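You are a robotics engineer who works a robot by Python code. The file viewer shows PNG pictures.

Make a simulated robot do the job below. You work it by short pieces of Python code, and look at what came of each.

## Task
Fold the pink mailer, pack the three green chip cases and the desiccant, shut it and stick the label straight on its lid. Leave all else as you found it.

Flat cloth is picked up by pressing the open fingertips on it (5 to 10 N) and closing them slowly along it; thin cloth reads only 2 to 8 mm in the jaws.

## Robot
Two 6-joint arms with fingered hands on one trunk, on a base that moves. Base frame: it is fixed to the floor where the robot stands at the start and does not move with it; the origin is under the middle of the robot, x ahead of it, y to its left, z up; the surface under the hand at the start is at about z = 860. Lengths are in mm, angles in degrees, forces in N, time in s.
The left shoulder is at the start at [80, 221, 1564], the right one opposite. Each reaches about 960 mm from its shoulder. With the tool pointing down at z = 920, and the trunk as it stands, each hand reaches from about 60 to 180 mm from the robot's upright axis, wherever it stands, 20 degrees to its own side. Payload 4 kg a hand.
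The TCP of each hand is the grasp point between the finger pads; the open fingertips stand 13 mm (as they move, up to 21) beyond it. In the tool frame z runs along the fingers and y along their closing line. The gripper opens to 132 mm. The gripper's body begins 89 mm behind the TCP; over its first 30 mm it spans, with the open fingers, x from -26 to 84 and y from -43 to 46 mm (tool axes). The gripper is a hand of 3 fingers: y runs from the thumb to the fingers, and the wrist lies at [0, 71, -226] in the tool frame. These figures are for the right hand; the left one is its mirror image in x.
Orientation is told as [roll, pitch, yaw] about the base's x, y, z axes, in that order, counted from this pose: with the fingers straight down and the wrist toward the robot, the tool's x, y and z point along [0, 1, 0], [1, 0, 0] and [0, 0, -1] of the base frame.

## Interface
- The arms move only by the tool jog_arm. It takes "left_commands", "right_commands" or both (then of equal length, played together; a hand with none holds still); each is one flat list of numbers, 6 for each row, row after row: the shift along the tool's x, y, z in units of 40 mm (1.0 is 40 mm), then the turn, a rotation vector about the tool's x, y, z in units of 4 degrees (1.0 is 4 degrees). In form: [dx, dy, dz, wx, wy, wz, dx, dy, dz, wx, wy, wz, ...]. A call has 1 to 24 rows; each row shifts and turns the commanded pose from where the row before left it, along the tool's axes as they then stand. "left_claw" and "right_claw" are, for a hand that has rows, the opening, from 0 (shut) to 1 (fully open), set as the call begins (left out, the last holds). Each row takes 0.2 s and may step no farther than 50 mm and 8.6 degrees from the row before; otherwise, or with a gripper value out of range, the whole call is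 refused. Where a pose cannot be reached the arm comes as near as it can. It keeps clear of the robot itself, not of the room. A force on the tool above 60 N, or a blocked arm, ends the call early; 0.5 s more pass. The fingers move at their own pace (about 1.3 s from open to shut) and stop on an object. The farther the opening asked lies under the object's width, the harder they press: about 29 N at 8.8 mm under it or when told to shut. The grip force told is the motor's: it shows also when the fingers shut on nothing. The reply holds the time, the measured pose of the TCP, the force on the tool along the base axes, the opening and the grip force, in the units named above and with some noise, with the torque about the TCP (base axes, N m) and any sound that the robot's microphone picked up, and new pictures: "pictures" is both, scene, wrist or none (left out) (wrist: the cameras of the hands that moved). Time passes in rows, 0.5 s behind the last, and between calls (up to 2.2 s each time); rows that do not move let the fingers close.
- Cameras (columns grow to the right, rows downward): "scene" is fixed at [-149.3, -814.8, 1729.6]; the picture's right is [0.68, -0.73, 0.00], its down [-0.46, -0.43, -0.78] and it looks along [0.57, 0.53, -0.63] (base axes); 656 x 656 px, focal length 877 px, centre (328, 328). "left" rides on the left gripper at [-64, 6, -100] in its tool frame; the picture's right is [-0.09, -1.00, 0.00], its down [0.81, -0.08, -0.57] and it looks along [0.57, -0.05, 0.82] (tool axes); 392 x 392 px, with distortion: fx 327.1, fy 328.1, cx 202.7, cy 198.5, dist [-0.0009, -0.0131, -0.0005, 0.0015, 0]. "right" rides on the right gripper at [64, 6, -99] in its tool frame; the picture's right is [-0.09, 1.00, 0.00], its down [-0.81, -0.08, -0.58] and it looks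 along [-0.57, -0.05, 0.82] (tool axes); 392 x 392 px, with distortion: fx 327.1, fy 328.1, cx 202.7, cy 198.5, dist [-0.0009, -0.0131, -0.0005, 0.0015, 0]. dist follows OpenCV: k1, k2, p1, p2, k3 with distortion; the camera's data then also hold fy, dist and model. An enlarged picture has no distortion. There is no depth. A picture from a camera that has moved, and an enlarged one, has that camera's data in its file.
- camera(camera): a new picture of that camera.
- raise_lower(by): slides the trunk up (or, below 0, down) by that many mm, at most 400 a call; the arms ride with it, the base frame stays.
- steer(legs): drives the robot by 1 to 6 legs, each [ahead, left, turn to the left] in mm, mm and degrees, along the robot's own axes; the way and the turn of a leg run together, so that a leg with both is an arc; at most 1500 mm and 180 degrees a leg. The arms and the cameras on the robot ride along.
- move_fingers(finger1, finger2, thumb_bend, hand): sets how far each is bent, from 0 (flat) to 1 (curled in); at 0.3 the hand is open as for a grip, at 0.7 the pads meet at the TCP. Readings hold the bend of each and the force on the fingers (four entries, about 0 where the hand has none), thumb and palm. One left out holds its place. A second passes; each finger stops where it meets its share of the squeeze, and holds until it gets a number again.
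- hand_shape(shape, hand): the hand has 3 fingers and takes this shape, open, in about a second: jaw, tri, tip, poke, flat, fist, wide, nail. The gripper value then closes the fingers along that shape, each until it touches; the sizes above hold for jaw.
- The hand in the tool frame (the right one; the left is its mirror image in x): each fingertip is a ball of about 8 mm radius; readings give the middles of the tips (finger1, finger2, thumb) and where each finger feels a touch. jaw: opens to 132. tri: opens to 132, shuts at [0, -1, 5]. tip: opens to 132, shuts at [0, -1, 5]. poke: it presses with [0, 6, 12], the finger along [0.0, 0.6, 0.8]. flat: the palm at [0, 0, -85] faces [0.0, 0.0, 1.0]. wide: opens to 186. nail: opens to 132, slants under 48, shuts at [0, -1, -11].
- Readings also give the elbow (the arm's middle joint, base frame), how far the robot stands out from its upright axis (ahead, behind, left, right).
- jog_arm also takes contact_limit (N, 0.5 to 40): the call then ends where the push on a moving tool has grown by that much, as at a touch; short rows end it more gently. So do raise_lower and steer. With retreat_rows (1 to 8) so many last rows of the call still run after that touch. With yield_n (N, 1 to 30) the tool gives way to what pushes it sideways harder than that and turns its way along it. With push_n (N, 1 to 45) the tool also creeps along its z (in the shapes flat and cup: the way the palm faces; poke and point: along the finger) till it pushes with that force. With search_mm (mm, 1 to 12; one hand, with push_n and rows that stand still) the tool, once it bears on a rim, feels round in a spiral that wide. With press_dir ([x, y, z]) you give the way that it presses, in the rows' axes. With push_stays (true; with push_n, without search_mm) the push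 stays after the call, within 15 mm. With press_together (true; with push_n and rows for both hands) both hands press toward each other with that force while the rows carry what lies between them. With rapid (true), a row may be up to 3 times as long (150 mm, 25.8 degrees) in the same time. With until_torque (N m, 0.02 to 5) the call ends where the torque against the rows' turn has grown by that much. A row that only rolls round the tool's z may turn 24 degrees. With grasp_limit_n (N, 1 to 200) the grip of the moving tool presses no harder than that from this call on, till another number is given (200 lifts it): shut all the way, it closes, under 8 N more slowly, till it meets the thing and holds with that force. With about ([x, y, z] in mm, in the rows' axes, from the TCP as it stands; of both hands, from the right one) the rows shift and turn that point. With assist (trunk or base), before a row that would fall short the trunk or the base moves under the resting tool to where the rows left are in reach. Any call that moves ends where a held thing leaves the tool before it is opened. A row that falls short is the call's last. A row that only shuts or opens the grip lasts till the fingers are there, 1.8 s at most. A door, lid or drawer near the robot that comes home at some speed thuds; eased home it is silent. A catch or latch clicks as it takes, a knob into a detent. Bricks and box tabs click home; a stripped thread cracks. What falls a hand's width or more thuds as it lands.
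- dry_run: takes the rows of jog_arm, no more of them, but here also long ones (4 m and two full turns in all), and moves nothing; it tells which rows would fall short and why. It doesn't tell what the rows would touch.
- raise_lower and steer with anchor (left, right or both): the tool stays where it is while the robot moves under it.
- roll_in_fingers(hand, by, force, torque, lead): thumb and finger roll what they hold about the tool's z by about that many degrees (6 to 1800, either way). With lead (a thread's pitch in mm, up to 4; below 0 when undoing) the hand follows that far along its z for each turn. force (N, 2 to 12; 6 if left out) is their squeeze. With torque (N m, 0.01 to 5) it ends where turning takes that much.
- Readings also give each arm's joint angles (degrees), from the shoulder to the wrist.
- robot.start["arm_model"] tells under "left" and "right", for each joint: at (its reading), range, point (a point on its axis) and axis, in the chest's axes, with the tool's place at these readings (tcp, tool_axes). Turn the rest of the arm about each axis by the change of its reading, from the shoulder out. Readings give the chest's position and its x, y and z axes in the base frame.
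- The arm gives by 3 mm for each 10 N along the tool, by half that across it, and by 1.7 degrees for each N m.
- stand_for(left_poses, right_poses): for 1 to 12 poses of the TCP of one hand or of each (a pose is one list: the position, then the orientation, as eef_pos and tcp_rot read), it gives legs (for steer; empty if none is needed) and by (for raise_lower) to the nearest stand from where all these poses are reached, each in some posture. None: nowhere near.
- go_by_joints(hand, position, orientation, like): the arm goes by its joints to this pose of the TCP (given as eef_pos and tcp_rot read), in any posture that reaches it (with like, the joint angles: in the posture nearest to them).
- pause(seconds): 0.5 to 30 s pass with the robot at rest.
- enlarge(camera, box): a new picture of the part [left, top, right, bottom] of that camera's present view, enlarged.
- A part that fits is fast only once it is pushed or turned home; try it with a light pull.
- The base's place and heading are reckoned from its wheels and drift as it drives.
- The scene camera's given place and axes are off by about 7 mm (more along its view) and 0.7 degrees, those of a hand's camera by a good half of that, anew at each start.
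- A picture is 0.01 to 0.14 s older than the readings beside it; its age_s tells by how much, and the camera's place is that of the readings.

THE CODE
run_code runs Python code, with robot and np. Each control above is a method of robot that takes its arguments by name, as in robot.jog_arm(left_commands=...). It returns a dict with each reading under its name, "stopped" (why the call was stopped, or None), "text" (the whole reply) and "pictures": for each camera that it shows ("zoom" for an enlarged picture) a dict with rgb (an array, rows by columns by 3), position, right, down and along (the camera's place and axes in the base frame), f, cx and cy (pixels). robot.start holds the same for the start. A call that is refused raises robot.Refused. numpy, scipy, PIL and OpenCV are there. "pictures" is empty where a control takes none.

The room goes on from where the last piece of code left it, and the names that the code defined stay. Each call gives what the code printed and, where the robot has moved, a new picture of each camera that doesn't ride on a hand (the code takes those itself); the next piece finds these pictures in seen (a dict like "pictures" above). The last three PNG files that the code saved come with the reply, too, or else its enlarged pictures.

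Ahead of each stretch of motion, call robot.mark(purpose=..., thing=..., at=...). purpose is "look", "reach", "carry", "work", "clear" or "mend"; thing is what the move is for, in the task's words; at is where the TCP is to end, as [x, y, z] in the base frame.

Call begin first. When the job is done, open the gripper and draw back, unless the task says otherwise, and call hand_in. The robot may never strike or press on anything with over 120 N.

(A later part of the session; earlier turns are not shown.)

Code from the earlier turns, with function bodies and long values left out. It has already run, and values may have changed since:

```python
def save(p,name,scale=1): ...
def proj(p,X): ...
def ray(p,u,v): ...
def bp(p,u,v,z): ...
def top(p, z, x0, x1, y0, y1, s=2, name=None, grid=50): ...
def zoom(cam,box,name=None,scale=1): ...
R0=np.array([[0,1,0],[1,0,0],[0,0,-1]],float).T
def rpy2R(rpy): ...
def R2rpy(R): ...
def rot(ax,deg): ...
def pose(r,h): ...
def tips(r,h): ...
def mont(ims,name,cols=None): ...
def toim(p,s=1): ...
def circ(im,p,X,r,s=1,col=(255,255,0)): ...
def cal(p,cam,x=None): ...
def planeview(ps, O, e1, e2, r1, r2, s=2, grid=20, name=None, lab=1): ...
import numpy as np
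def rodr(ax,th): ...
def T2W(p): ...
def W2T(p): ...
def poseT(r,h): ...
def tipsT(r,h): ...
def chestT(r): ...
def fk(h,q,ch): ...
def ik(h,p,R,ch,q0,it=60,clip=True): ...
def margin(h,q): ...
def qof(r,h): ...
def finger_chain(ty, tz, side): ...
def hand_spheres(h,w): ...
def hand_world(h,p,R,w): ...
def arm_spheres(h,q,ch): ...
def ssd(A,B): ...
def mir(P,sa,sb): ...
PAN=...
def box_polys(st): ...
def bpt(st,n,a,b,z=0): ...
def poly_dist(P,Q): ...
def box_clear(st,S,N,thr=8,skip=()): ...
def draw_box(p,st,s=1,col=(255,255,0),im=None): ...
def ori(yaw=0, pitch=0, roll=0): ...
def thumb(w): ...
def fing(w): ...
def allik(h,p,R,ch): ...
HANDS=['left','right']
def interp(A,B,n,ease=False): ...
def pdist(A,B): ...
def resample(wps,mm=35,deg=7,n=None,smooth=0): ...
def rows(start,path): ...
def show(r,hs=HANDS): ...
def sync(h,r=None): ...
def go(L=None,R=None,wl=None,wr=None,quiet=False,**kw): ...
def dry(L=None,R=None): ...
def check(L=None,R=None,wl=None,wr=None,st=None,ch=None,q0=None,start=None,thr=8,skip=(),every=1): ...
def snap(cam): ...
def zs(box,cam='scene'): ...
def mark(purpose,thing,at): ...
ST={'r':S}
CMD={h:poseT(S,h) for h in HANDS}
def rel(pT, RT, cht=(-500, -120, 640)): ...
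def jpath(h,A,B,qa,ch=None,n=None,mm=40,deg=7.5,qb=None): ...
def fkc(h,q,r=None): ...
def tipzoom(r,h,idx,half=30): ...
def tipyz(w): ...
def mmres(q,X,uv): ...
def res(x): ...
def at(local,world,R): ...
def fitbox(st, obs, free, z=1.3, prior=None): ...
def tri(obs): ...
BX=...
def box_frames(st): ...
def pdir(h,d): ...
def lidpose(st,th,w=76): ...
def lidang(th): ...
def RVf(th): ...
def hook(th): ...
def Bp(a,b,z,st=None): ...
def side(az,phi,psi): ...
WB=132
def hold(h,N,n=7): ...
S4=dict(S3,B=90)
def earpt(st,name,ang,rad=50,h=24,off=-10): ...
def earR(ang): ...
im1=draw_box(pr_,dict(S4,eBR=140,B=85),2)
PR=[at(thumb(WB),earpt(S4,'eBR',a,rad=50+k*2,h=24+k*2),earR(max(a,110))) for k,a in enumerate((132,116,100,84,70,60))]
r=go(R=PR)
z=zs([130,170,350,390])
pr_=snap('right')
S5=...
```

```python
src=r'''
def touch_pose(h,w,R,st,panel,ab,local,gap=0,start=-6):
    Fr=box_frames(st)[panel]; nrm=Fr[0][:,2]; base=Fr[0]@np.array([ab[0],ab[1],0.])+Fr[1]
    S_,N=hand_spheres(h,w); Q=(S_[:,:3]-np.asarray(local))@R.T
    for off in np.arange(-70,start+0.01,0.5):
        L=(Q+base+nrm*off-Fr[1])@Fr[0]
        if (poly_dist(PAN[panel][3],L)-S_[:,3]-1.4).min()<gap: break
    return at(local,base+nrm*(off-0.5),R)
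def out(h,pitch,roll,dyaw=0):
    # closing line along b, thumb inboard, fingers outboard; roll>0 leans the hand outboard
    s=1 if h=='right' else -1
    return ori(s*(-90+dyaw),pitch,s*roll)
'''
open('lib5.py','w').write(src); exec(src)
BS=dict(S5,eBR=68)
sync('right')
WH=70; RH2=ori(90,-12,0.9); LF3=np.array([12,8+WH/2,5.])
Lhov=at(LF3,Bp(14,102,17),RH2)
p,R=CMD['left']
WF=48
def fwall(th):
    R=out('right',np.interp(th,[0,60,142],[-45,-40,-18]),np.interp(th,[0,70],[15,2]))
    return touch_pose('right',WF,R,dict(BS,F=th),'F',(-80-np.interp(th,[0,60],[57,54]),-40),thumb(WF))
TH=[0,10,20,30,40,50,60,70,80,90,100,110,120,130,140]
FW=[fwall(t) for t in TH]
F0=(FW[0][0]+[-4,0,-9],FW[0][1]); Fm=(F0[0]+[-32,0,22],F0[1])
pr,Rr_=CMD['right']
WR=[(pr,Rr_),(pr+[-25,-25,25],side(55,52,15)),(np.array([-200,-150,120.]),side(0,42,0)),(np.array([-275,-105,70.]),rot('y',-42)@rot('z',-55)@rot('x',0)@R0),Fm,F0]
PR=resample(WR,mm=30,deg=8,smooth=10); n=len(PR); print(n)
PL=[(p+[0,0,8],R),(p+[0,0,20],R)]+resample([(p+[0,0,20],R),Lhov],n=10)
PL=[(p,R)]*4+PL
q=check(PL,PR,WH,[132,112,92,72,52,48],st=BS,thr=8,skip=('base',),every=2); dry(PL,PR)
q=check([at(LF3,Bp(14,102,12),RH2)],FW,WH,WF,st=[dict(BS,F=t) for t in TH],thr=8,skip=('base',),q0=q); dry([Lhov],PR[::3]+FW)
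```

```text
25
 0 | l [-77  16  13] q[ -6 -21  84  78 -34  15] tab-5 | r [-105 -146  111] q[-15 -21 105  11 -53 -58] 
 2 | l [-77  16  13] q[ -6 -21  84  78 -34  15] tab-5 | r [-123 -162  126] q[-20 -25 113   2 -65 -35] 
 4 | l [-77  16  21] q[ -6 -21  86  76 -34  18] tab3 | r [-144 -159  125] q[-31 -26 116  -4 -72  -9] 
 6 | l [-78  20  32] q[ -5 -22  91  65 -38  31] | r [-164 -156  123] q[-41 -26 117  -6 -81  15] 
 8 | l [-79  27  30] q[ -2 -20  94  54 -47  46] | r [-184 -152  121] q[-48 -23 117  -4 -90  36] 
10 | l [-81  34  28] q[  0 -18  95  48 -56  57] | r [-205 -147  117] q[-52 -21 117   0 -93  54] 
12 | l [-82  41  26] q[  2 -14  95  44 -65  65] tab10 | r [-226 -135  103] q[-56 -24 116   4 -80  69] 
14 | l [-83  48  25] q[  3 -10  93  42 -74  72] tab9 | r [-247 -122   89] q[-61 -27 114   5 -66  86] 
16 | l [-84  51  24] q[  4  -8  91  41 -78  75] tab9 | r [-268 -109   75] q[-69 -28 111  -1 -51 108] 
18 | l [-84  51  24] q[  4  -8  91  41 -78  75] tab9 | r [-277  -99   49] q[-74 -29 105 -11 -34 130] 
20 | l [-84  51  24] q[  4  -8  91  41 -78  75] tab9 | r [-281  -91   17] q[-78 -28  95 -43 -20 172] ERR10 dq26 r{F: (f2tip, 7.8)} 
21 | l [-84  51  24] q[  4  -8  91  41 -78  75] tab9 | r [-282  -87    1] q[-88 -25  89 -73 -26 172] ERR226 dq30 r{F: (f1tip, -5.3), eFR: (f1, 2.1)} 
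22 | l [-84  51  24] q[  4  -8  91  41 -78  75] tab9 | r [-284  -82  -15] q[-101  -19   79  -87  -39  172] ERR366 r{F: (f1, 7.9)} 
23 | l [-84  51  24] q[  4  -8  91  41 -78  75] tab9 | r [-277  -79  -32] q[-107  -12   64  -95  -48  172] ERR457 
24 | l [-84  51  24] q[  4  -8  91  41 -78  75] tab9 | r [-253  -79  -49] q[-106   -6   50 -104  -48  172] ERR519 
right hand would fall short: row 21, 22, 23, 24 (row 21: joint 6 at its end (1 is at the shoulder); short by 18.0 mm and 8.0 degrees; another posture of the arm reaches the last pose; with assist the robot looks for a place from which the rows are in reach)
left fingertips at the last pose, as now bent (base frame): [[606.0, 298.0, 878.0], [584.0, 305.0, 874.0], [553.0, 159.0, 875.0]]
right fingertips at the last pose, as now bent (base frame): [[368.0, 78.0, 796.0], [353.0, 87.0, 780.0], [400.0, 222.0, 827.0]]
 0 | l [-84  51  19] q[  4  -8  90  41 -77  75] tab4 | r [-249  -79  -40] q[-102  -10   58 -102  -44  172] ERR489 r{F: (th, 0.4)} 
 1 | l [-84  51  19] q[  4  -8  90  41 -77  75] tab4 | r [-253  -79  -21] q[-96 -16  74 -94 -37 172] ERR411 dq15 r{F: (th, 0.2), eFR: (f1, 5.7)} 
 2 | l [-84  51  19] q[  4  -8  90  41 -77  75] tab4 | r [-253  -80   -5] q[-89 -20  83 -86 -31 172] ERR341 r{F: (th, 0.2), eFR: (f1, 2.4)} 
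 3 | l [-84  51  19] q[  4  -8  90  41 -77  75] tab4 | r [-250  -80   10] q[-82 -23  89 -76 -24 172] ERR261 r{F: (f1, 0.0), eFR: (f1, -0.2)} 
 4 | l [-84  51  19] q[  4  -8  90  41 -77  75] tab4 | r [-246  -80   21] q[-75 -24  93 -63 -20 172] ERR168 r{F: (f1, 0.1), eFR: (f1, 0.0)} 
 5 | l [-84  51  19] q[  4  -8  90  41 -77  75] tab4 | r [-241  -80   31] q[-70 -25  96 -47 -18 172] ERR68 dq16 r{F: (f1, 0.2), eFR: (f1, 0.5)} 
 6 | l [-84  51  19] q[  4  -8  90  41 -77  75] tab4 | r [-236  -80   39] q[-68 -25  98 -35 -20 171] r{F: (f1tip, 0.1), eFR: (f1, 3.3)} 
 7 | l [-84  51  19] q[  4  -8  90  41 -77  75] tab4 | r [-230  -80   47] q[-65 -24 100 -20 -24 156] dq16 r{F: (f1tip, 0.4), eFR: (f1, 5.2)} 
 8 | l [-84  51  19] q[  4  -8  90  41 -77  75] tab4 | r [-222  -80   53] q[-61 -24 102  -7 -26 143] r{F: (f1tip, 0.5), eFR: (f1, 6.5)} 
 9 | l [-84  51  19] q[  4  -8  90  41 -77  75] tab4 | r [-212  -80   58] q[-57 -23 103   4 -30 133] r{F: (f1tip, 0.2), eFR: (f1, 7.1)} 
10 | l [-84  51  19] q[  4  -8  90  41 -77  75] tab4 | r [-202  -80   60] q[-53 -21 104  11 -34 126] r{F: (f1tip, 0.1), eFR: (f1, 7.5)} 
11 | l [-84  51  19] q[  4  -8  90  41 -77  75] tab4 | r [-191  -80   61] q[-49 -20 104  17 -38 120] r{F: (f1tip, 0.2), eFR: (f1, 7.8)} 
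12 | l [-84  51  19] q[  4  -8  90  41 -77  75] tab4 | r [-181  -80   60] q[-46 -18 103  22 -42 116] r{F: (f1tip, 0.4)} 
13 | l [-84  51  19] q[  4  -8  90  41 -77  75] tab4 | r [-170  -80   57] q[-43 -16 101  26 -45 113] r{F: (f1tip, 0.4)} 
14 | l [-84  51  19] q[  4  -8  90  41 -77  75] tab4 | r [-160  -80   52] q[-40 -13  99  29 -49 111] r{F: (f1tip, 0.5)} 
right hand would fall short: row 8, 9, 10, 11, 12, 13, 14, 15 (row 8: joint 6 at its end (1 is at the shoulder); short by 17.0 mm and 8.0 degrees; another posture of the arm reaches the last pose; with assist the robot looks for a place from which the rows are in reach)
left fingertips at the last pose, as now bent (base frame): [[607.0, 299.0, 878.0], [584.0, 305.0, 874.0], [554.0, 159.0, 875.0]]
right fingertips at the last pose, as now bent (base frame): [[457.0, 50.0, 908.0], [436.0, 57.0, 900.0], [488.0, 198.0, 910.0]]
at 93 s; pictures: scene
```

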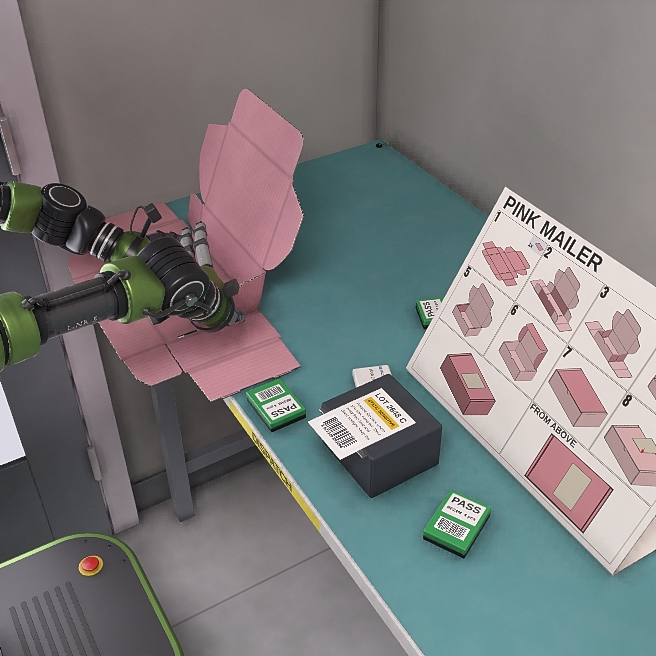

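```python
def fwall(th):
    R=side(np.interp(th,[60,142],[12,5]),np.interp(th,[0,60,142],[55,48,32]),0)
    return touch_pose('right',WF,R,dict(BS,F=th),'F',(-80-np.interp(th,[0,60],[56,53]),-55),thumb(WF))
FW=[fwall(t) for t in TH]
F0=(FW[0][0]+[-3,0,-9],FW[0][1]); Fm=(F0[0]+[-42,0,16],F0[1])
WR=[(pr,Rr_),(pr+[-25,-25,22],side(58,55,15)),(np.array([-200,-130,110.]),side(25,52,4)),(np.array([-270,-75,65.]),F0[1]),Fm,F0]
PR=resample(WR,mm=27,deg=8,smooth=10); n=len(PR); print(n)
q=check(PL,PR,WH,[132,112,92,72,52,48],st=BS,thr=8,skip=('base',),every=2); dry(PL,PR)
q=check([at(LF3,Bp(14,102,12),RH2)],FW,WH,WF,st=[dict(BS,F=t) for t in TH],thr=8,skip=('base',),q0=q,every=2); dry([Lhov],PR[::3]+FW)
for chz in (700,620):
  for pit,rol in ((-45,20),(-35,10),(-45,0)):
    P=at(thumb(WF),Bp(-66,-180,-22),out('right',pit,rol)); print(chz,pit,rol,[x.round() for x in allik('right',P[0],P[1],(np.array([-528,-120,chz]),np.eye(3))) if x[4]<0])
```

```text
16
 0 | l [-77  16  13] q[ -6 -21  84  78 -34  15] tab-5 | r [-107 -148  112] q[-14 -22 105  12 -54 -59] 
 2 | l [-77  16  13] q[ -6 -21  84  78 -34  15] tab-5 | r [-134 -157  122] q[-21 -26 113   3 -62 -35] 
 4 | l [-77  16  21] q[ -6 -21  86  76 -34  18] tab3 | r [-168 -143  116] q[-37 -29 115  -5 -67  -1] dq17 
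 6 | l [-78  20  32] q[ -5 -22  91  65 -38  31] | r [-203 -127  108] q[-54 -28 115  -9 -74  31] dq15 
 8 | l [-79  27  30] q[ -2 -20  94  54 -47  46] | r [-240  -99   85] q[-70 -25 109 -13 -76  54] 
10 | l [-81  34  28] q[  0 -18  95  48 -56  57] | r [-270  -73   54] q[-80 -19 100 -14 -76  71] 
12 | l [-82  41  26] q[  2 -14  95  44 -65  65] tab10 | r [-273  -65    3] q[-81 -16  88 -15 -68  74] 
14 | l [-83  48  25] q[  3 -10  93  42 -74  72] tab9 | r [-258  -59  -40] q[-78 -11  77 -15 -60  73] r{F: (f1, -8.3)} 
15 | l [-84  51  24] q[  4  -8  91  41 -78  75] tab9 | r [-233  -59  -49] q[-73 -10  73 -15 -57  68] r{F: (f1, -10.5)} 
every row is in reach
left fingertips at the last pose, as now bent (base frame): [[606.0, 298.0, 878.0], [584.0, 305.0, 874.0], [553.0, 159.0, 875.0]]
right fingertips at the last pose, as now bent (base frame): [[449.0, 174.0, 868.0], [447.0, 150.0, 868.0], [361.0, 168.0, 746.0]]
 0 | l [-84  51  19] q[  4  -8  90  41 -77  75] tab4 | r [-230  -59  -40] q[-72 -10  76 -15 -59  67] r{F: (f1, -8.0)} 
 2 | l [-84  51  19] q[  4  -8  90  41 -77  75] tab4 | r [-249  -58  -18] q[-75 -13  83 -12 -65  67] r{F: (f2, -10.2)} 
 4 | l [-84  51  19] q[  4  -8  90  41 -77  75] tab4 | r [-259  -58   10] q[-75 -14  91  -9 -72  65] r{F: (f1, -9.3)} 
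 6 | l [-84  51  19] q[  4  -8  90  41 -77  75] tab4 | r [-258  -58   39] q[-74 -15  97  -7 -78  62] r{F: (f2, -3.3)} 
 8 | l [-84  51  19] q[  4  -8  90  41 -77  75] tab4 | r [-188  -58   77] q[-59 -11 101  -3 -88  48] r{F: (thtip, 0.3)} 
10 | l [-84  51  19] q[  4  -8  90  41 -77  75] tab4 | r [-168  -59   79] q[-54  -7  99   0 -92  45] r{F: (thtip, 0.3)} 
12 | l [-84  51  19] q[  4  -8  90  41 -77  75] tab4 | r [-148  -60   75] q[-50  -4  96   3 -95  43] r{F: (thtip, 0.3)} 
14 | l [-84  51  19] q[  4  -8  90  41 -77  75] tab4 | r [-130  -60   64] q[-47   0  91   5 -97  42] r{F: (thtip, 0.3)} | L-R 20 th/f1tip
every row is in reach
left fingertips at the last pose, as now bent (base frame): [[607.0, 299.0, 878.0], [584.0, 305.0, 874.0], [554.0, 159.0, 875.0]]
right fingertips at the last pose, as now bent (base frame): [[567.0, 136.0, 959.0], [562.0, 112.0, 959.0], [439.0, 147.0, 879.0]]
700 -45 20 [array([ -0., -25.,  75.,  99., -53.,   8.])]
700 -35 10 [array([ -8., -26.,  87.,  75., -44.,  36.])]
700 -45 0 [array([-24., -29.,  87.,  80., -22.,  28.])]
620 -45 20 [array([ -0., -33.,  96.,  89., -52.,  24.])]
620 -35 10 [array([ -8., -32., 105.,  64., -49.,  52.])]
620 -45 0 [array([-24., -35., 105.,  55., -27.,  56.])]
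at 93 s; pictures: scene
```

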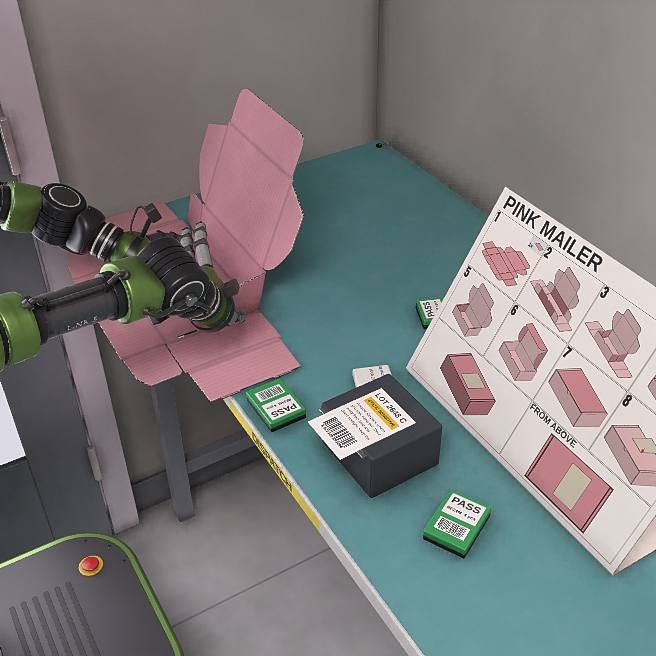

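```python
def touch_pose(h,w,R,st,panel,ab,local,gap=0,only=None):
    Fr=box_frames(st)[panel]; nrm=Fr[0][:,2]; base=Fr[0]@np.array([ab[0],ab[1],0.])+Fr[1]
    S_,N=hand_spheres(h,w)
    if only: S_=S_[[n.startswith(only) for n in N]]
    Q=(S_[:,:3]-np.asarray(local))@R.T
    for off in np.arange(-8,-70,-0.5):
        L=(Q+base+nrm*off-Fr[1])@Fr[0]
        if (poly_dist(PAN[panel][3],L)-S_[:,3]-1.4).min()>=gap: break
    return at(local,base+nrm*off,R)
WF=56
def fwall(th):
    R=side(np.interp(th,[60,142],[12,2]),np.interp(th,[0,60,142],[58,48,30]),0)
    return touch_pose('right',WF,R,dict(BS,F=th),'F',(-80-np.interp(th,[0,60],[56,53]),-62),thumb(WF),only='th')
FW=[fwall(t) for t in TH]
F0=(FW[0][0]+[-3,0,-7],FW[0][1]); Fm=(F0[0]+[-40,0,10],F0[1])
WR=[(pr,Rr_),(pr+[-25,-25,22],side(58,55,15)),(np.array([-205,-135,105.]),side(25,54,4)),(np.array([-272,-80,65.]),F0[1]),Fm,F0]
PR=resample(WR,mm=25,deg=8,smooth=10); n=len(PR); print(n)
q=check(PL,PR,WH,[132,112,92,72,56],st=BS,thr=8,skip=('base',),every=1); dry(PL,PR)
q=check([at(LF3,Bp(14,102,12),RH2)],FW,WH,WF,st=[dict(BS,F=t) for t in TH],thr=8,skip=('base',),q0=q,every=2)
```

```text
14
 0 | l [-77  16  13] q[ -6 -21  84  78 -34  15] tab-5 | r [-107 -148  112] q[-14 -22 105  12 -54 -59] 
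 1 | l [-77  16  13] q[ -6 -21  84  78 -34  15] tab-5 | r [-118 -159  121] q[-15 -24 110   8 -60 -49] 
 2 | l [-77  16  13] q[ -6 -21  84  78 -34  15] tab-5 | r [-134 -158  121] q[-21 -27 112   4 -61 -35] 
 3 | l [-77  16  13] q[ -6 -21  84  78 -34  15] tab-5 | r [-153 -152  117] q[-29 -29 114  -1 -62 -18] dq17 
 4 | l [-77  16  21] q[ -6 -21  86  76 -34  18] tab3 | r [-171 -146  113] q[-38 -30 114  -6 -64   0] dq18 
 5 | l [-77  16  33] q[ -6 -22  89  73 -34  21] | r [-190 -140  108] q[-47 -30 115  -9 -67  17] dq17 
 6 | l [-78  20  32] q[ -5 -22  91  65 -38  31] | r [-208 -132  103] q[-56 -30 114 -11 -70  33] dq16 
 7 | l [-79  23  31] q[ -4 -21  92  59 -42  39] | r [-225 -118   93] q[-64 -28 111 -13 -71  45] 
 8 | l [-79  27  30] q[ -2 -20  94  54 -47  46] | r [-242 -105   83] q[-72 -26 108 -15 -73  57] 
 9 | l [-80  30  29] q[ -1 -19  95  51 -51  52] | r [-259  -91   73] q[-78 -23 105 -16 -74  67] 
10 | l [-81  34  28] q[  0 -18  95  48 -56  57] | r [-272  -78   58] q[-82 -21 101 -17 -75  74] 
11 | l [-81  37  27] q[  1 -16  95  46 -61  61] | r [-272  -69   36] q[-83 -18  95 -18 -72  76] 
12 | l [-82  41  26] q[  2 -14  95  44 -65  65] tab10 | r [-256  -66   22] q[-79 -17  91 -18 -69  73] r{F: (thtip, 5.9)} 
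13 | l [-82  44  26] q[  2 -12  94  43 -70  69] tab9 | r [-233  -66   17] q[-74 -15  89 -17 -66  68] r{F: (th, 7.5)} 
14 | l [-83  48  25] q[  3 -10  93  42 -74  72] tab9 | r [-233  -66   17] q[-74 -15  89 -17 -66  68] r{F: (th, 7.5)} 
15 | l [-84  51  24] q[  4  -8  91  41 -78  75] tab9 | r [-233  -66   17] q[-74 -15  89 -17 -66  68] r{F: (th, 7.5)} 
every row is in reach
left fingertips at the last pose, as now bent (base frame): [[606.0, 298.0, 878.0], [584.0, 305.0, 874.0], [553.0, 159.0, 875.0]]
right fingertips at the last pose, as now bent (base frame): [[444.0, 168.0, 936.0], [443.0, 144.0, 936.0], [363.0, 161.0, 809.0]]
 0 | l [-84  51  19] q[  4  -8  90  41 -77  75] tab4 | r [-230  -66   24] q[-74 -16  91 -17 -67  67] r{F: (th, 0.5)} 
 2 | l [-84  51  19] q[  4  -8  90  41 -77  75] tab4 | r [-227  -65   43] q[-71 -16  96 -13 -73  62] r{F: (thtip, 0.3)} 
 4 | l [-84  51  19] q[  4  -8  90  41 -77  75] tab4 | r [-218  -65   60] q[-67 -16 100  -9 -78  56] r{F: (thtip, 0.3)} 
 6 | l [-84  51  19] q[  4  -8  90  41 -77  75] tab4 | r [-203  -65   72] q[-63 -14 102  -6 -83  51] r{F: (thtip, 0.3)} 
 8 | l [-84  51  19] q[  4  -8  90  41 -77  75] tab4 | r [-185  -65   80] q[-58 -11 102  -2 -89  48] r{F: (thtip, 0.3)} 
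10 | l [-84  51  19] q[  4  -8  90  41 -77  75] tab4 | r [-164  -66   82] q[-53  -7 100   1 -93  46] r{F: (thtip, 0.3)} 
12 | l [-84  51  19] q[  4  -8  90  41 -77  75] tab4 | r [-144  -67   77] q[-49  -3  96   4 -97  44] r{F: (thtip, 0.3)} 
14 | l [-84  51  19] q[  4  -8  90  41 -77  75] tab4 | r [-126  -68   65] q[-45   1  90   7 -99  43] r{F: (thtip, 0.3)} | L-R 29 th/f1tip
at 93 s; pictures: scene
```

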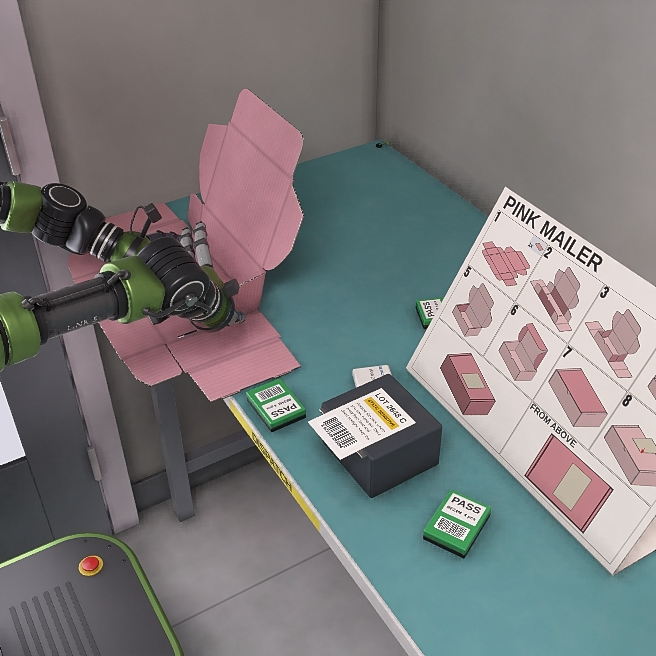

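```python
Fm=(F0[0]+[-40,0,2],F0[1])
WR=[(pr,Rr_),(pr+[-25,-25,22],side(58,55,15)),(np.array([-205,-135,105.]),side(25,54,4)),(np.array([-278,-80,65.]),F0[1]),Fm]
PR=resample(WR,n=14,smooth=10)
PL=[(p+[0,0,8],R),(p+[0,0,22],R)]+resample([(p+[0,0,22],R),(Lhov[0]+[0,0,4],RH2)],n=12)
mark('reach','pink mailer',Fm[0])
r=go(PL,PR,wl=None,wr=WF)
for h in HANDS: sync(h)
r=go(L=[(Lhov[0]+[0,0,2],RH2)]*4,R=resample([CMD['right'],(Fm[0]+[8,0,-3],F0[1]),F0],n=4),wl=WH)
r=hold('left',26,7)
for h in HANDS: print(h,tipsT(r,h).round(1).tolist())
z=zs([40,60,430,440]); draw_box(z,BS,1.5).save('a.png')
pl_,pr_=snap('left'),snap('right'); mont([draw_box(p,BS,2) for p in (pl_,pr_)],'b.png')
```

```text
t 97.3 stopped: None {}
  left p [-84.8  52.3  23.7] rpy [-12.   -0.8  90. ] dcmd [-1.1  1.3 -4. ] [-0.1 -0.   0. ] F [-0.2 -0.3  0.3] M [ 0.01 -0.03  0.01] w 131.1 gf 0.0 ff [0.0, 0.1, 0.1, 0.0, 0.0, 0.0] q [  4.  -9.  92.  41. -78.  75.]
  right p [-269.6  -65.2   17.5] rpy [ -0.4 -58.1  12.3] dcmd [ 3.1  0.4 -1.1] [-0.2 -0.1  0. ] F [ 0.   0.  -0.2] M [ 0.01 -0.02 -0.01] w 55.7 gf 0.1 ff [0.0, 0.0, 0.1, 0.0, 0.1, 0.0] q [-84. -17.  90. -18. -69.  78.]
  extra {"left joints allow a turn about the tool's z of": [270.0, -70.0], "right joints allow a turn about the tool's z of": [60.0, -270.0]}
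t 98.7 stopped: None {}
  left p [-83.8  51.5  26. ] rpy [-12.   -0.8  90. ] dcmd [-0.1  0.4  0.3] [-0.1 -0.   0. ] F [ 1.  -0.1 -0.4] M [ 0.01  0.   -0.01] w 59.6 gf 0.0 ff [0.1, 0.1, 0.1, 0.1, 0.1, 0.0] q [  4.  -9.  93.  41. -78.  76.]
  right p [-232.3  -66.5   19.9] rpy [ -0.4 -58.1  12.3] dcmd [ 0.4 -0.9  3.3] [-0.2 -0.1  0. ] F [0.3 0.1 0.4] M [-0.03  0.03  0.05] w 55.7 gf 0.0 ff [0.0, 0.0, 0.0, 0.1, 0.0, 0.0] q [-76. -16.  90. -18. -67.  69.]
  extra {"left joints allow a turn about the tool's z of": [270.0, -70.0], "right joints allow a turn about the tool's z of": [60.0, -270.0]}
t 100.4 stopped: None {}
  left p [-83.6  50.9  18.6] rpy [-12.2  -1.1  90.1] dcmd [ 0.1 -0.1 -7.1] [ 0.2 -0.2  0.1] F [-3.9  0.1 27.1] M [0.41 0.31 0.24] w 69.3 gf 0.1 ff [0.1, 18.5, 0.0, 0.0, 8.5, 0.0] q [  3.  -8.  91.  41. -77.  75.]
  right p [-235.9  -65.2   19.6] rpy [  0.3 -57.8  11.7] dcmd [-3.2  0.4  3. ] [0.1 0.2 0. ] F [ 0.9 -0.3 -0.6] M [-0.02  0.02  0.  ] w 55.7 gf 0.1 ff [0.0, 0.1, 0.1, 0.1, 0.1, 0.0] q [-75. -16.  90. -17. -67.  69.]
  extra {'left_mean force': [-1.54, 0.93, 15.94], 'left_still pressing with': 26, 'left_touch': [None, [16.1, 44.8, 13.0], [5.7, -48.1, 13.6]], 'right_mean force': [0.04, -0.1, 0.09], "left joints allow a turn about the tool's z of": [270.0, -70.0]}
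left [[-70.3, 93.8, 16.8], [-94.7, 94.1, 12.3], [-82.3, 7.3, 13.9]]
right [[-215.8, -49.4, 47.6], [-210.2, -72.1, 47.4], [-252.3, -68.7, -14.2]]
at 100 s; pictures: scene, a.png, b.png
```

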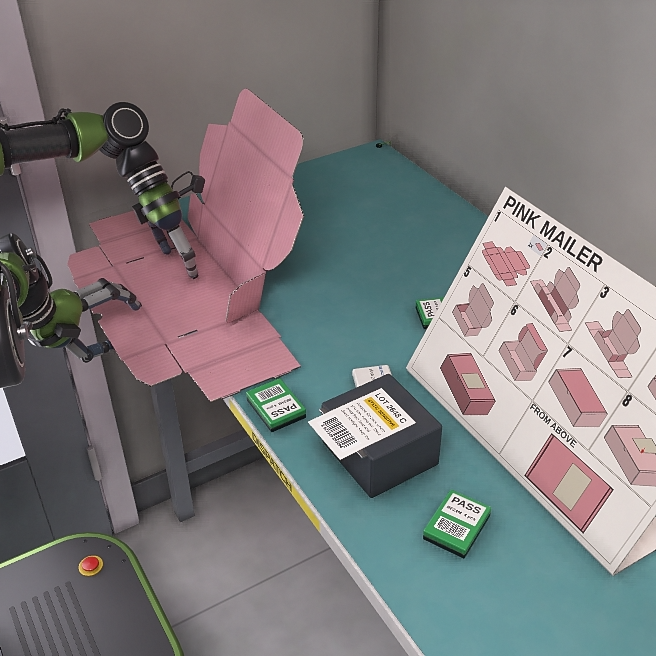

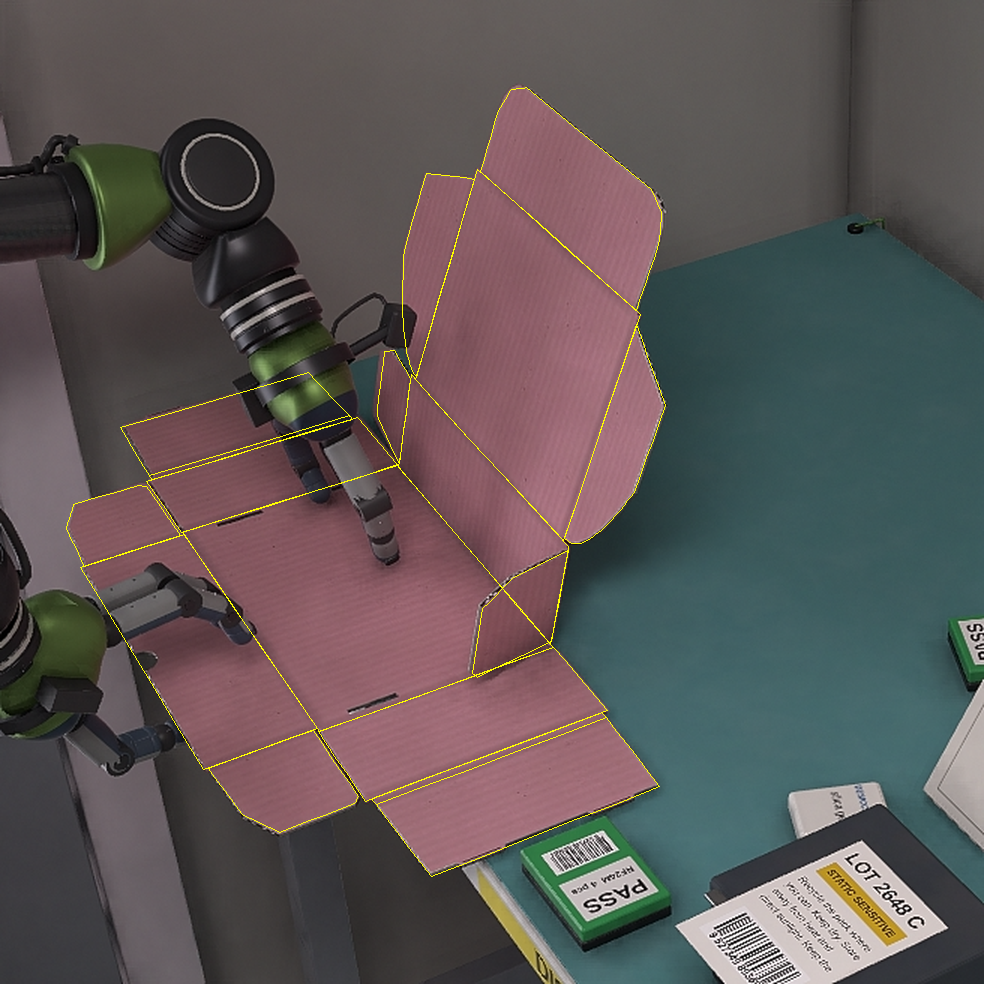

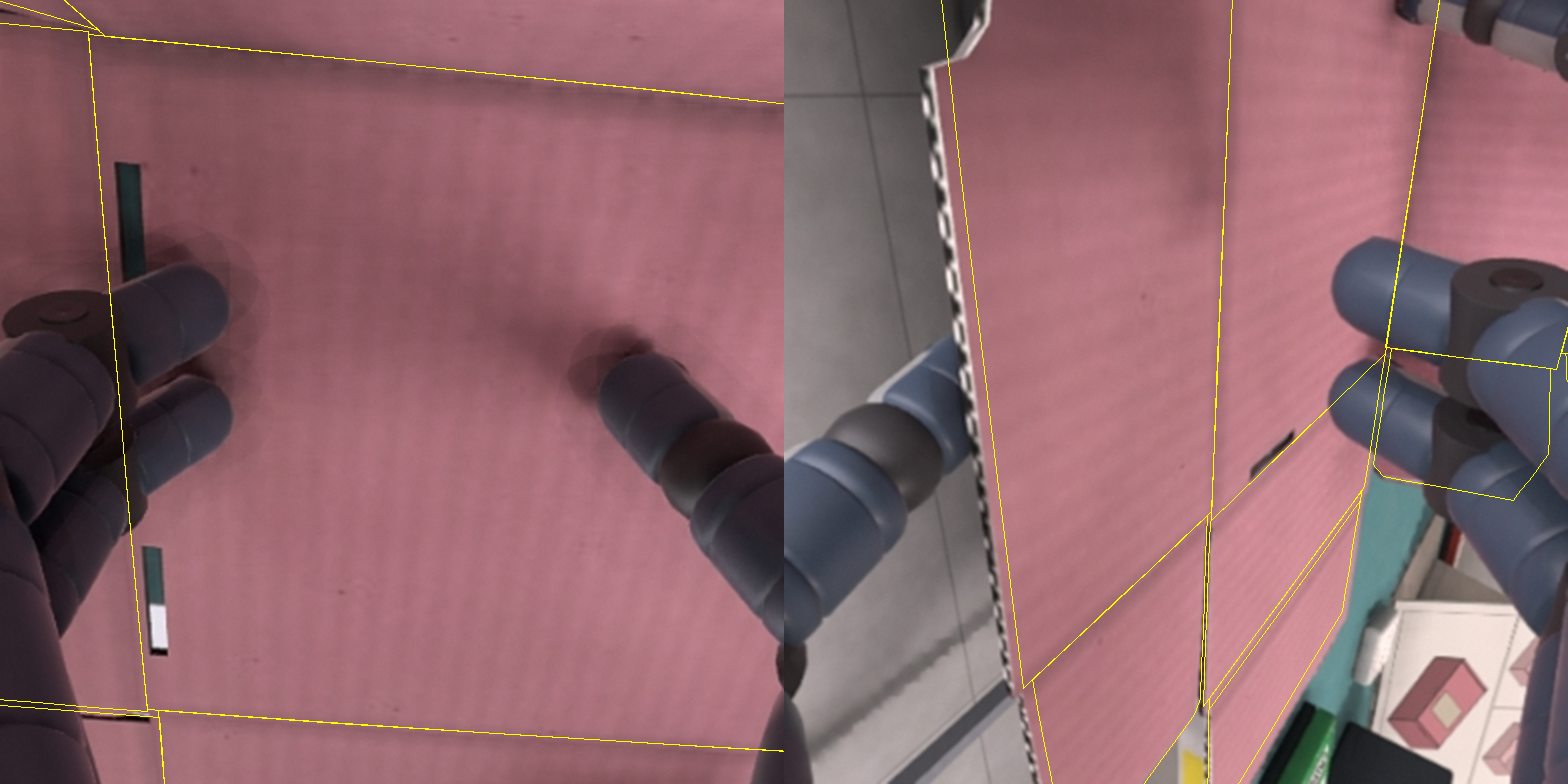

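```python
sync('right')
mark('work','pink mailer',fwall(146)[0])
r=go(R=[(FW[0][0]+[0,0,0],FW[0][1])]+[fwall(t) for t in range(9,127,9)])
pr_=snap('right'); im1=draw_box(pr_,dict(BS,F=126),2)
r=go(R=[fwall(t) for t in (130,134,138,142,146,149)],contact_limit=7)
print(tipsT(r,'right').round(1))
S6=dict(BS,F=144)
z=zs([90,190,310,410]); pl_,pr_=snap('left'),snap('right'); mont([im1,draw_box(pr_,S6,2),draw_box(pl_,S6,2),draw_box(z,S6,1.19)],'a.png',2)
```

```text
t 103.9 stopped: None {}
  left p [-83.1  51.1  18.7] rpy [-12.2  -1.4  90.3] dcmd [0.5 0.1 7.7] [ 0.5 -0.2  0.3] F [-2.2 -0.4 25.8] M [0.39 0.27 0.35] w 69.3 gf 0.0 ff [0.1, 17.2, 0.0, 0.1, 8.2, 0.0] q [  3.  -8.  91.  40. -76.  76.]
  right p [-140.5  -67.2   71.1] rpy [ -0.1 -33.    4.2] dcmd [-2.5  0.2 -2.7] [-0.1  0.5  0.2] F [-5.1 -1.2  1.6] M [-0.06  0.19 -0.02] w 54.5 gf 0.1 ff [0.0, 0.0, 0.0, 0.0, 5.0, 0.0] q [-48.  -2.  95.   5. -98.  44.]
  extra {'left_still pressing with': 26, 'left_touch': [None, [15.3, 44.2, 14.7], [4.5, -48.0, 14.0]], 'right_touch': [None, None, [-4.8, -39.4, 13.8]], "right joints allow a turn about the tool's z of": [110.0, -220.0]}
STOPPED stopped in row 6 (right hand): the force on the tool changed by as much as was asked; the commanded pose now lies on the row's line, as far along as the tool got
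t 105.6 stopped: stopped in row 6 (right hand): the force on the tool changed by as much as was asked; the commanded pose now lies on the row's line, as far along as the tool got {}
  left p [-82.2  52.6  19.5] rpy [-12.   -2.   90.3] dcmd [1.4 1.7 8.5] [1.1 0.  0.3] F [-2.3 -0.8 26.4] M [0.62 0.33 0.2 ] w 70.1 gf 0.2 ff [0.0, 20.8, 0.1, 0.1, 5.6, 0.0] q [  3.  -8.  91.  40. -77.  76.]
  right p [-128.4  -68.9   66.3] rpy [ -0.1 -29.5   2. ] dcmd [-9.  -0.5  7.2] [-0.1  0.5 -0. ] F [-4.9  1.1  1.8] M [ 0.    0.21 -0.04] w 56.7 gf 0.1 ff [0.1, 0.1, 0.0, 0.1, 4.5, 0.0] q [-45.   1.  91.   7. -99.  43.]
  extra {'left_still pressing with': 26, 'left_touch': [None, [16.2, 44.0, 15.1], [5.2, -48.4, 13.4]], 'right_touch': [None, None, [-4.9, -40.7, 14.6]], "right joints allow a turn about the tool's z of": [110.0, -220.0], 'stopped in row 6 (right hand)': "the force on the tool changed by as much as was asked; the commanded pose now lies on the row's line, as far along as the tool got"}
[[ -95.4  -56.3   80. ]
 [ -93.9  -79.7   79.5]
 [-158.6  -70.    44.4]]
at 106 s; pictures: scene, a.png
```

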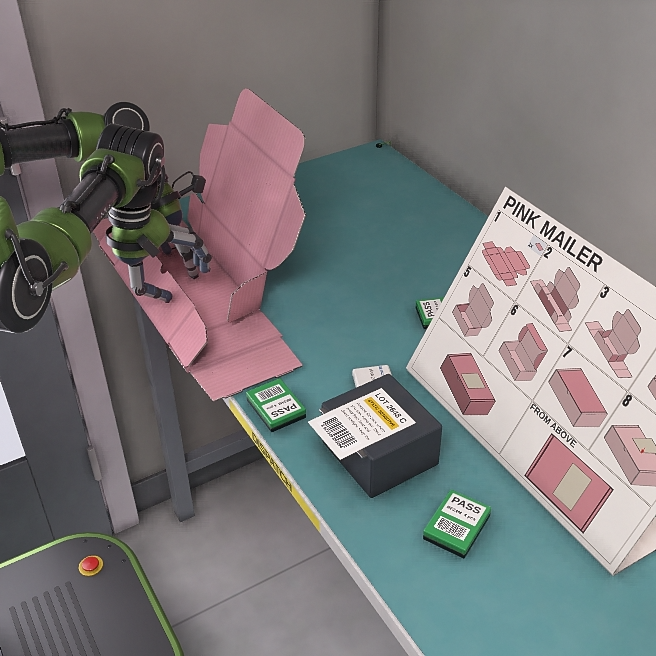

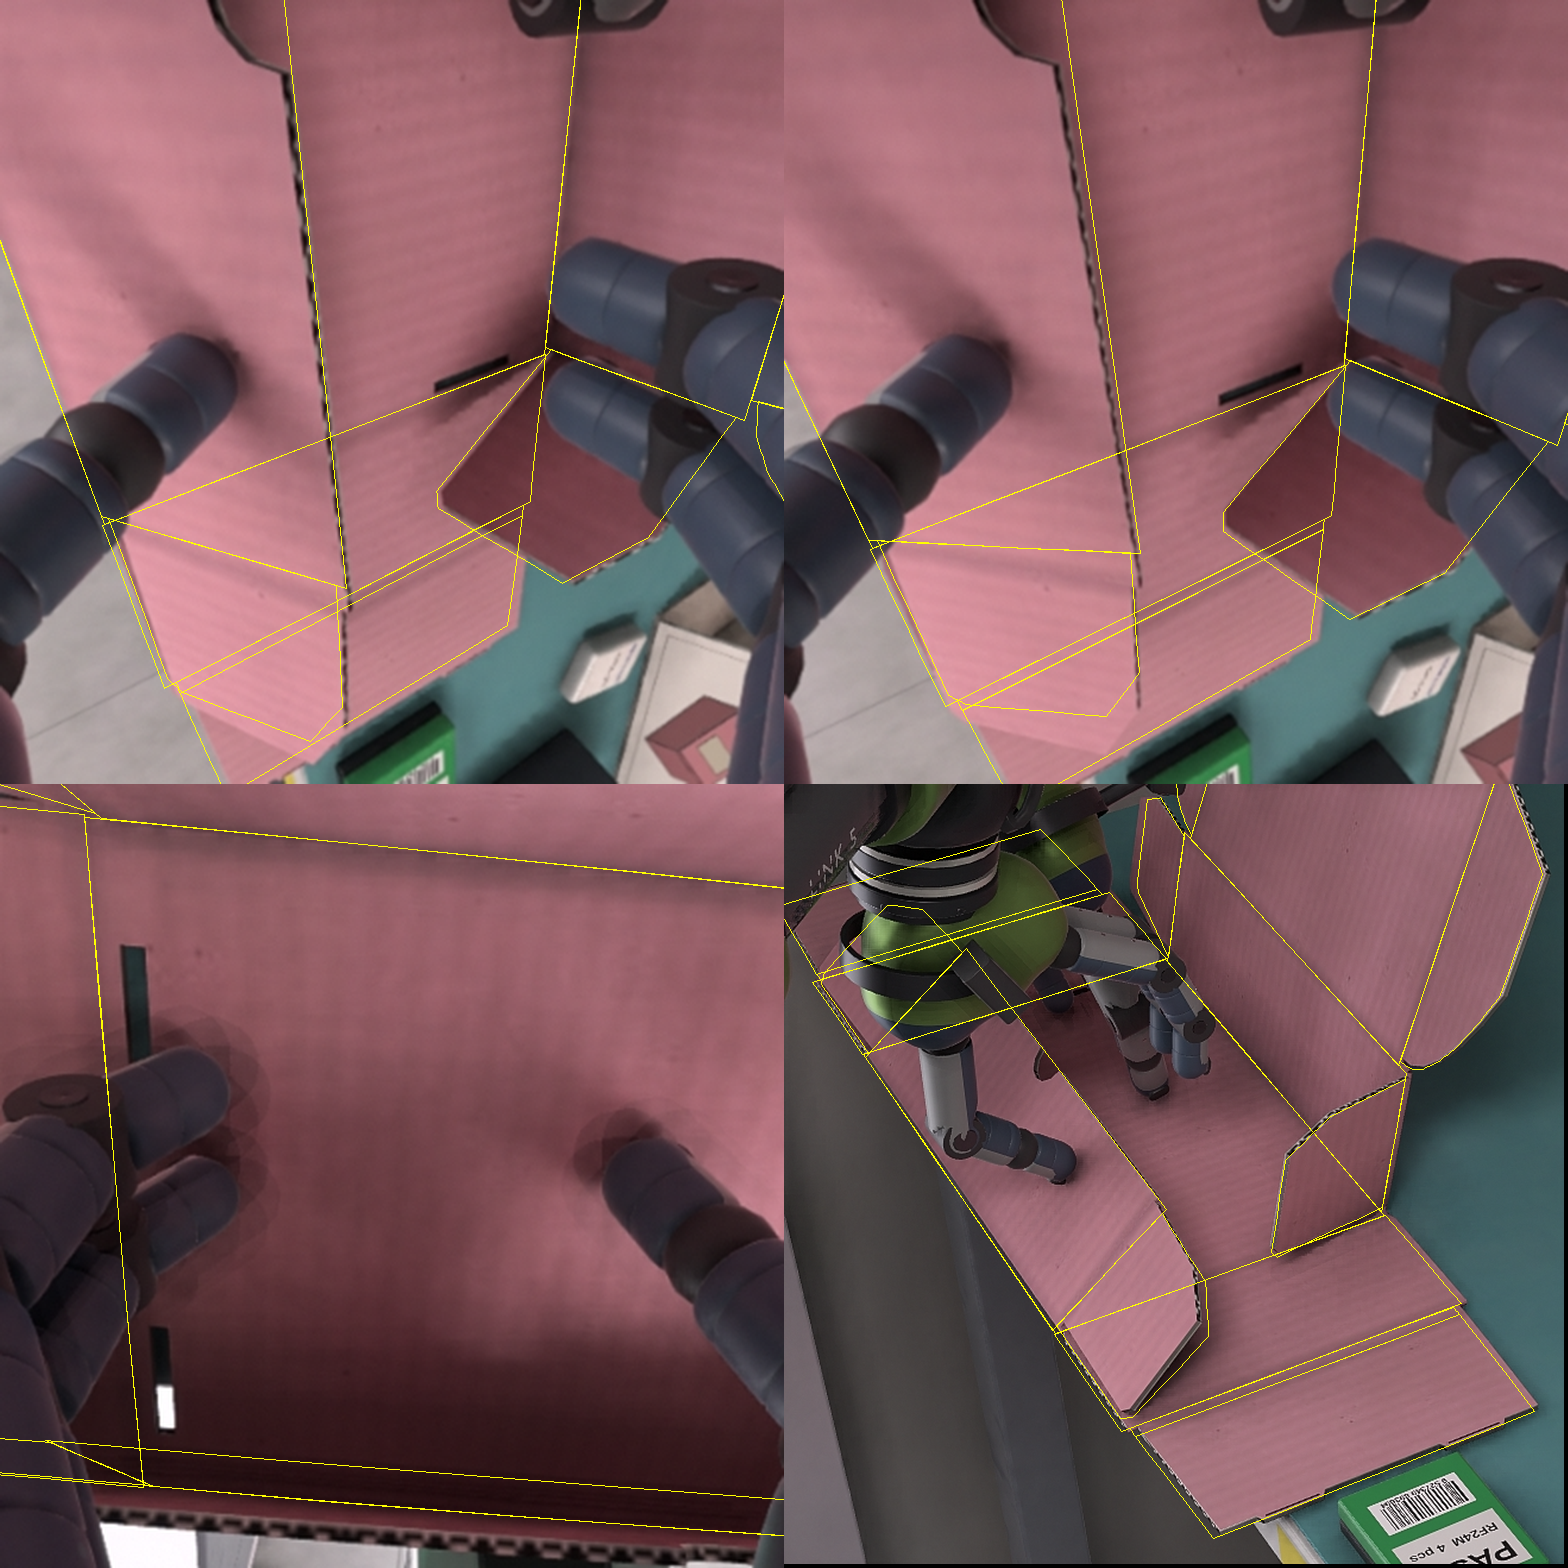

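```python
BS=fitbox(S6,[(z,1.19,'iR',(73.7,-276),(1534-784,1407-784)),(z,1.19,'iR',(-73.7,-276),(1217-784,1533-784)),(z,1.19,'oR',(80.5,-197.3),(1466-784,1299-784)),(pl_,2,'base',(58.5,117.5),(133,946-784)),(pl_,2,'base',(-58.5,117.5),(167,1429-784))],['a','b','yaw']); BS['F']=83
BX.update({k:BS[k] for k in ('a','b','yaw')})
p,R=poseT(ST['r'],'right'); CMD['right']=(p+[0.8,0,-0.5],R)
def fear(ang,h='right',st=None):
    st=st or BS; nm='eFR' if h=='right' else 'eFL'; sb=-1 if h=='right' else 1
    R=out(h,np.interp(ang,[0,90,130],[-25,-8,3]),np.interp(ang,[0,90,150],[8,18,18]),np.interp(ang,[0,50],[25,0]))
    return touch_pose(h,WF,R,dict(st,**{nm:ang}),nm,(-80-26,sb*(120.5+52)),thumb(WF),only='th')
back=[fwall(t) for t in (132,120,108,96,84,72)]
E0=fear(-10); E0=(E0[0]+[-8,0,0],E0[1])
mid=interp(back[-1],E0,2)[0]; mid=(mid[0]+[-35,0,25],mid[1])
PR=back+resample([back[-1],mid,E0],mm=25,deg=8,smooth=10); print(len(PR))
q=check(None,PR,WH,WF,st=[dict(BS,F=t) for t in (132,120,108,96,84,83)],thr=8,skip=('base',),every=1); dry(None,PR)
AN=[0,15,30,45,60,75,90,105,120,133,145,154]
EP=[fear(a) for a in AN]
q=check(None,EP,WH,WF,st=[dict(BS,eFR=t) for t in AN],thr=8,skip=('base',),q0=q)
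print([np.round(pdist(a,b),1).tolist() for a,b in zip(PR[-1:]+EP[:-1],EP)])
```

```text
{'a': -108.2, 'b': -8.7, 'yaw': -0.2} res [ 1.9  0.9  0.4  1.3 -0.5  1.2 -1.   0.  -1.2  0. ]
17
 0 | l [-84  51  11] q[  4  -7  88  41 -76  74] tab-4 | r [-132  -69   70] q[-46  -1  93   6 -98  43] r{F: (thtip, 0.3)} 
 1 | r [-143  -68   77] q[-48  -3  96   4 -97  44] r{F: (thtip, 0.3)} 
 2 | r [-155  -68   80] q[-51  -6  99   2 -95  45] r{F: (thtip, 0.3)} 
 3 | r [-168  -67   82] q[-54  -8 100   0 -93  46] r{F: (thtip, 0.3)} 
 4 | r [-180  -67   81] q[-56 -10 102  -2 -90  47] r{F: (thtip, 0.3)} 
 5 | r [-192  -66   78] q[-59 -12 102  -4 -86  49] 
 6 | r [-199  -79   78] q[-58 -15 105   0 -85  53] 
 7 | r [-207  -93   78] q[-56 -17 107   4 -83  56] 
 8 | r [-215 -106   78] q[-54 -20 109   7 -80  60] 
 9 | r [-223 -119   79] q[-51 -22 112  11 -77  63] 
10 | r [-230 -133   79] q[-49 -25 113  15 -75  65] 
11 | r [-231 -146   75] q[-44 -27 114  20 -72  65] r{eFR: (f2tip, 7.9)} 
12 | r [-227 -159   66] q[-38 -28 113  25 -70  63] r{eFR: (f1tip, 1.9)} 
13 | r [-221 -173   57] q[-32 -28 111  30 -68  61] r{eFR: (f1tip, -1.0)} 
14 | r [-216 -186   48] q[-25 -29 109  35 -68  59] r{eFR: (f1tip, 0.4)} 
15 | r [-211 -199   39] q[-18 -28 107  40 -68  56] 
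16 | r [-206 -213   30] q[-11 -28 105  45 -69  54] 
every row is in reach
right fingertips at the last pose, as now bent (base frame): [[403.0, -24.0, 890.0], [382.0, -28.0, 880.0], [384.0, 46.0, 882.0]]
 0 | l [-84  51  11] q[  4  -7  88  41 -76  74] tab-4 | r [-190 -215   31] q[-10 -26 104  45 -71  54] r{eFR: (thtip, 0.3)} 
 1 | r [-180 -218   30] q[ -6 -24 102  49 -71  57] r{eFR: (thtip, 0.3), iR: (f2tip, 7.3)} 
 2 | r [-171 -216   28] q[ -4 -22  99  53 -71  63] r{eFR: (th, 0.4), iR: (f2tip, 3.0)} 
 3 | r [-165 -212   26] q[ -3 -21  98  57 -69  68] tab9 r{eFR: (th, 0.4), iR: (f2tip, -0.4)} 
 4 | r [-156 -205   26] q[ -3 -18  96  58 -70  72] tab7 r{eFR: (th, 0.1), iR: (f2tip, -1.5)} 
 5 | r [-147 -195   26] q[ -4 -15  93  59 -72  75] tab1 r{eFR: (th, 0.3), iR: (f2tip, -1.9)} 
 6 | r [-141 -182   26] q[ -5 -12  90  60 -74  77] tab0 r{eFR: (th, 0.1), oR: (f2tip, 1.1), sR: (f2tip, -2.3), iR: (f2tip, -2.6)} 
 7 | r [-138 -167   26] q[ -7 -10  88  60 -75  81] tab1 r{eFR: (th, 0.2), oR: (f2tip, -1.5), sR: (f2tip, 0.6), iR: (f2, 4.0)} 
 8 | r [-140 -151   26] q[-10  -7  86  60 -76  86] tab2 r{eFR: (th, 0.1), oR: (f1tip, -1.0)} 
 9 | r [-146 -139   25] q[-12  -6  84  60 -76  88] tab1 r{eFR: (th, 0.2), oR: (f1tip, -2.3)} 
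10 | r [-153 -129   24] q[-14  -7  85  60 -75  89] tab-0 r{eFR: (th, 0.1), oR: (f1tip, -3.2)} 
11 | r [-159 -123   24] q[-15  -7  85  60 -74  90] tab-1 r{eFR: (th, 0.3), oR: (f1tip, -4.0)} 
[[17.0, 0.0], [10.5, 8.8], [9.3, 8.7], [6.8, 8.6], [11.2, 4.4], [13.5, 3.3], [15.0, 3.3], [14.7, 4.1], [16.0, 4.1], [14.0, 2.8], [12.6, 0.0], [8.3, 0.0]]
at 106 s; pictures: scene
```

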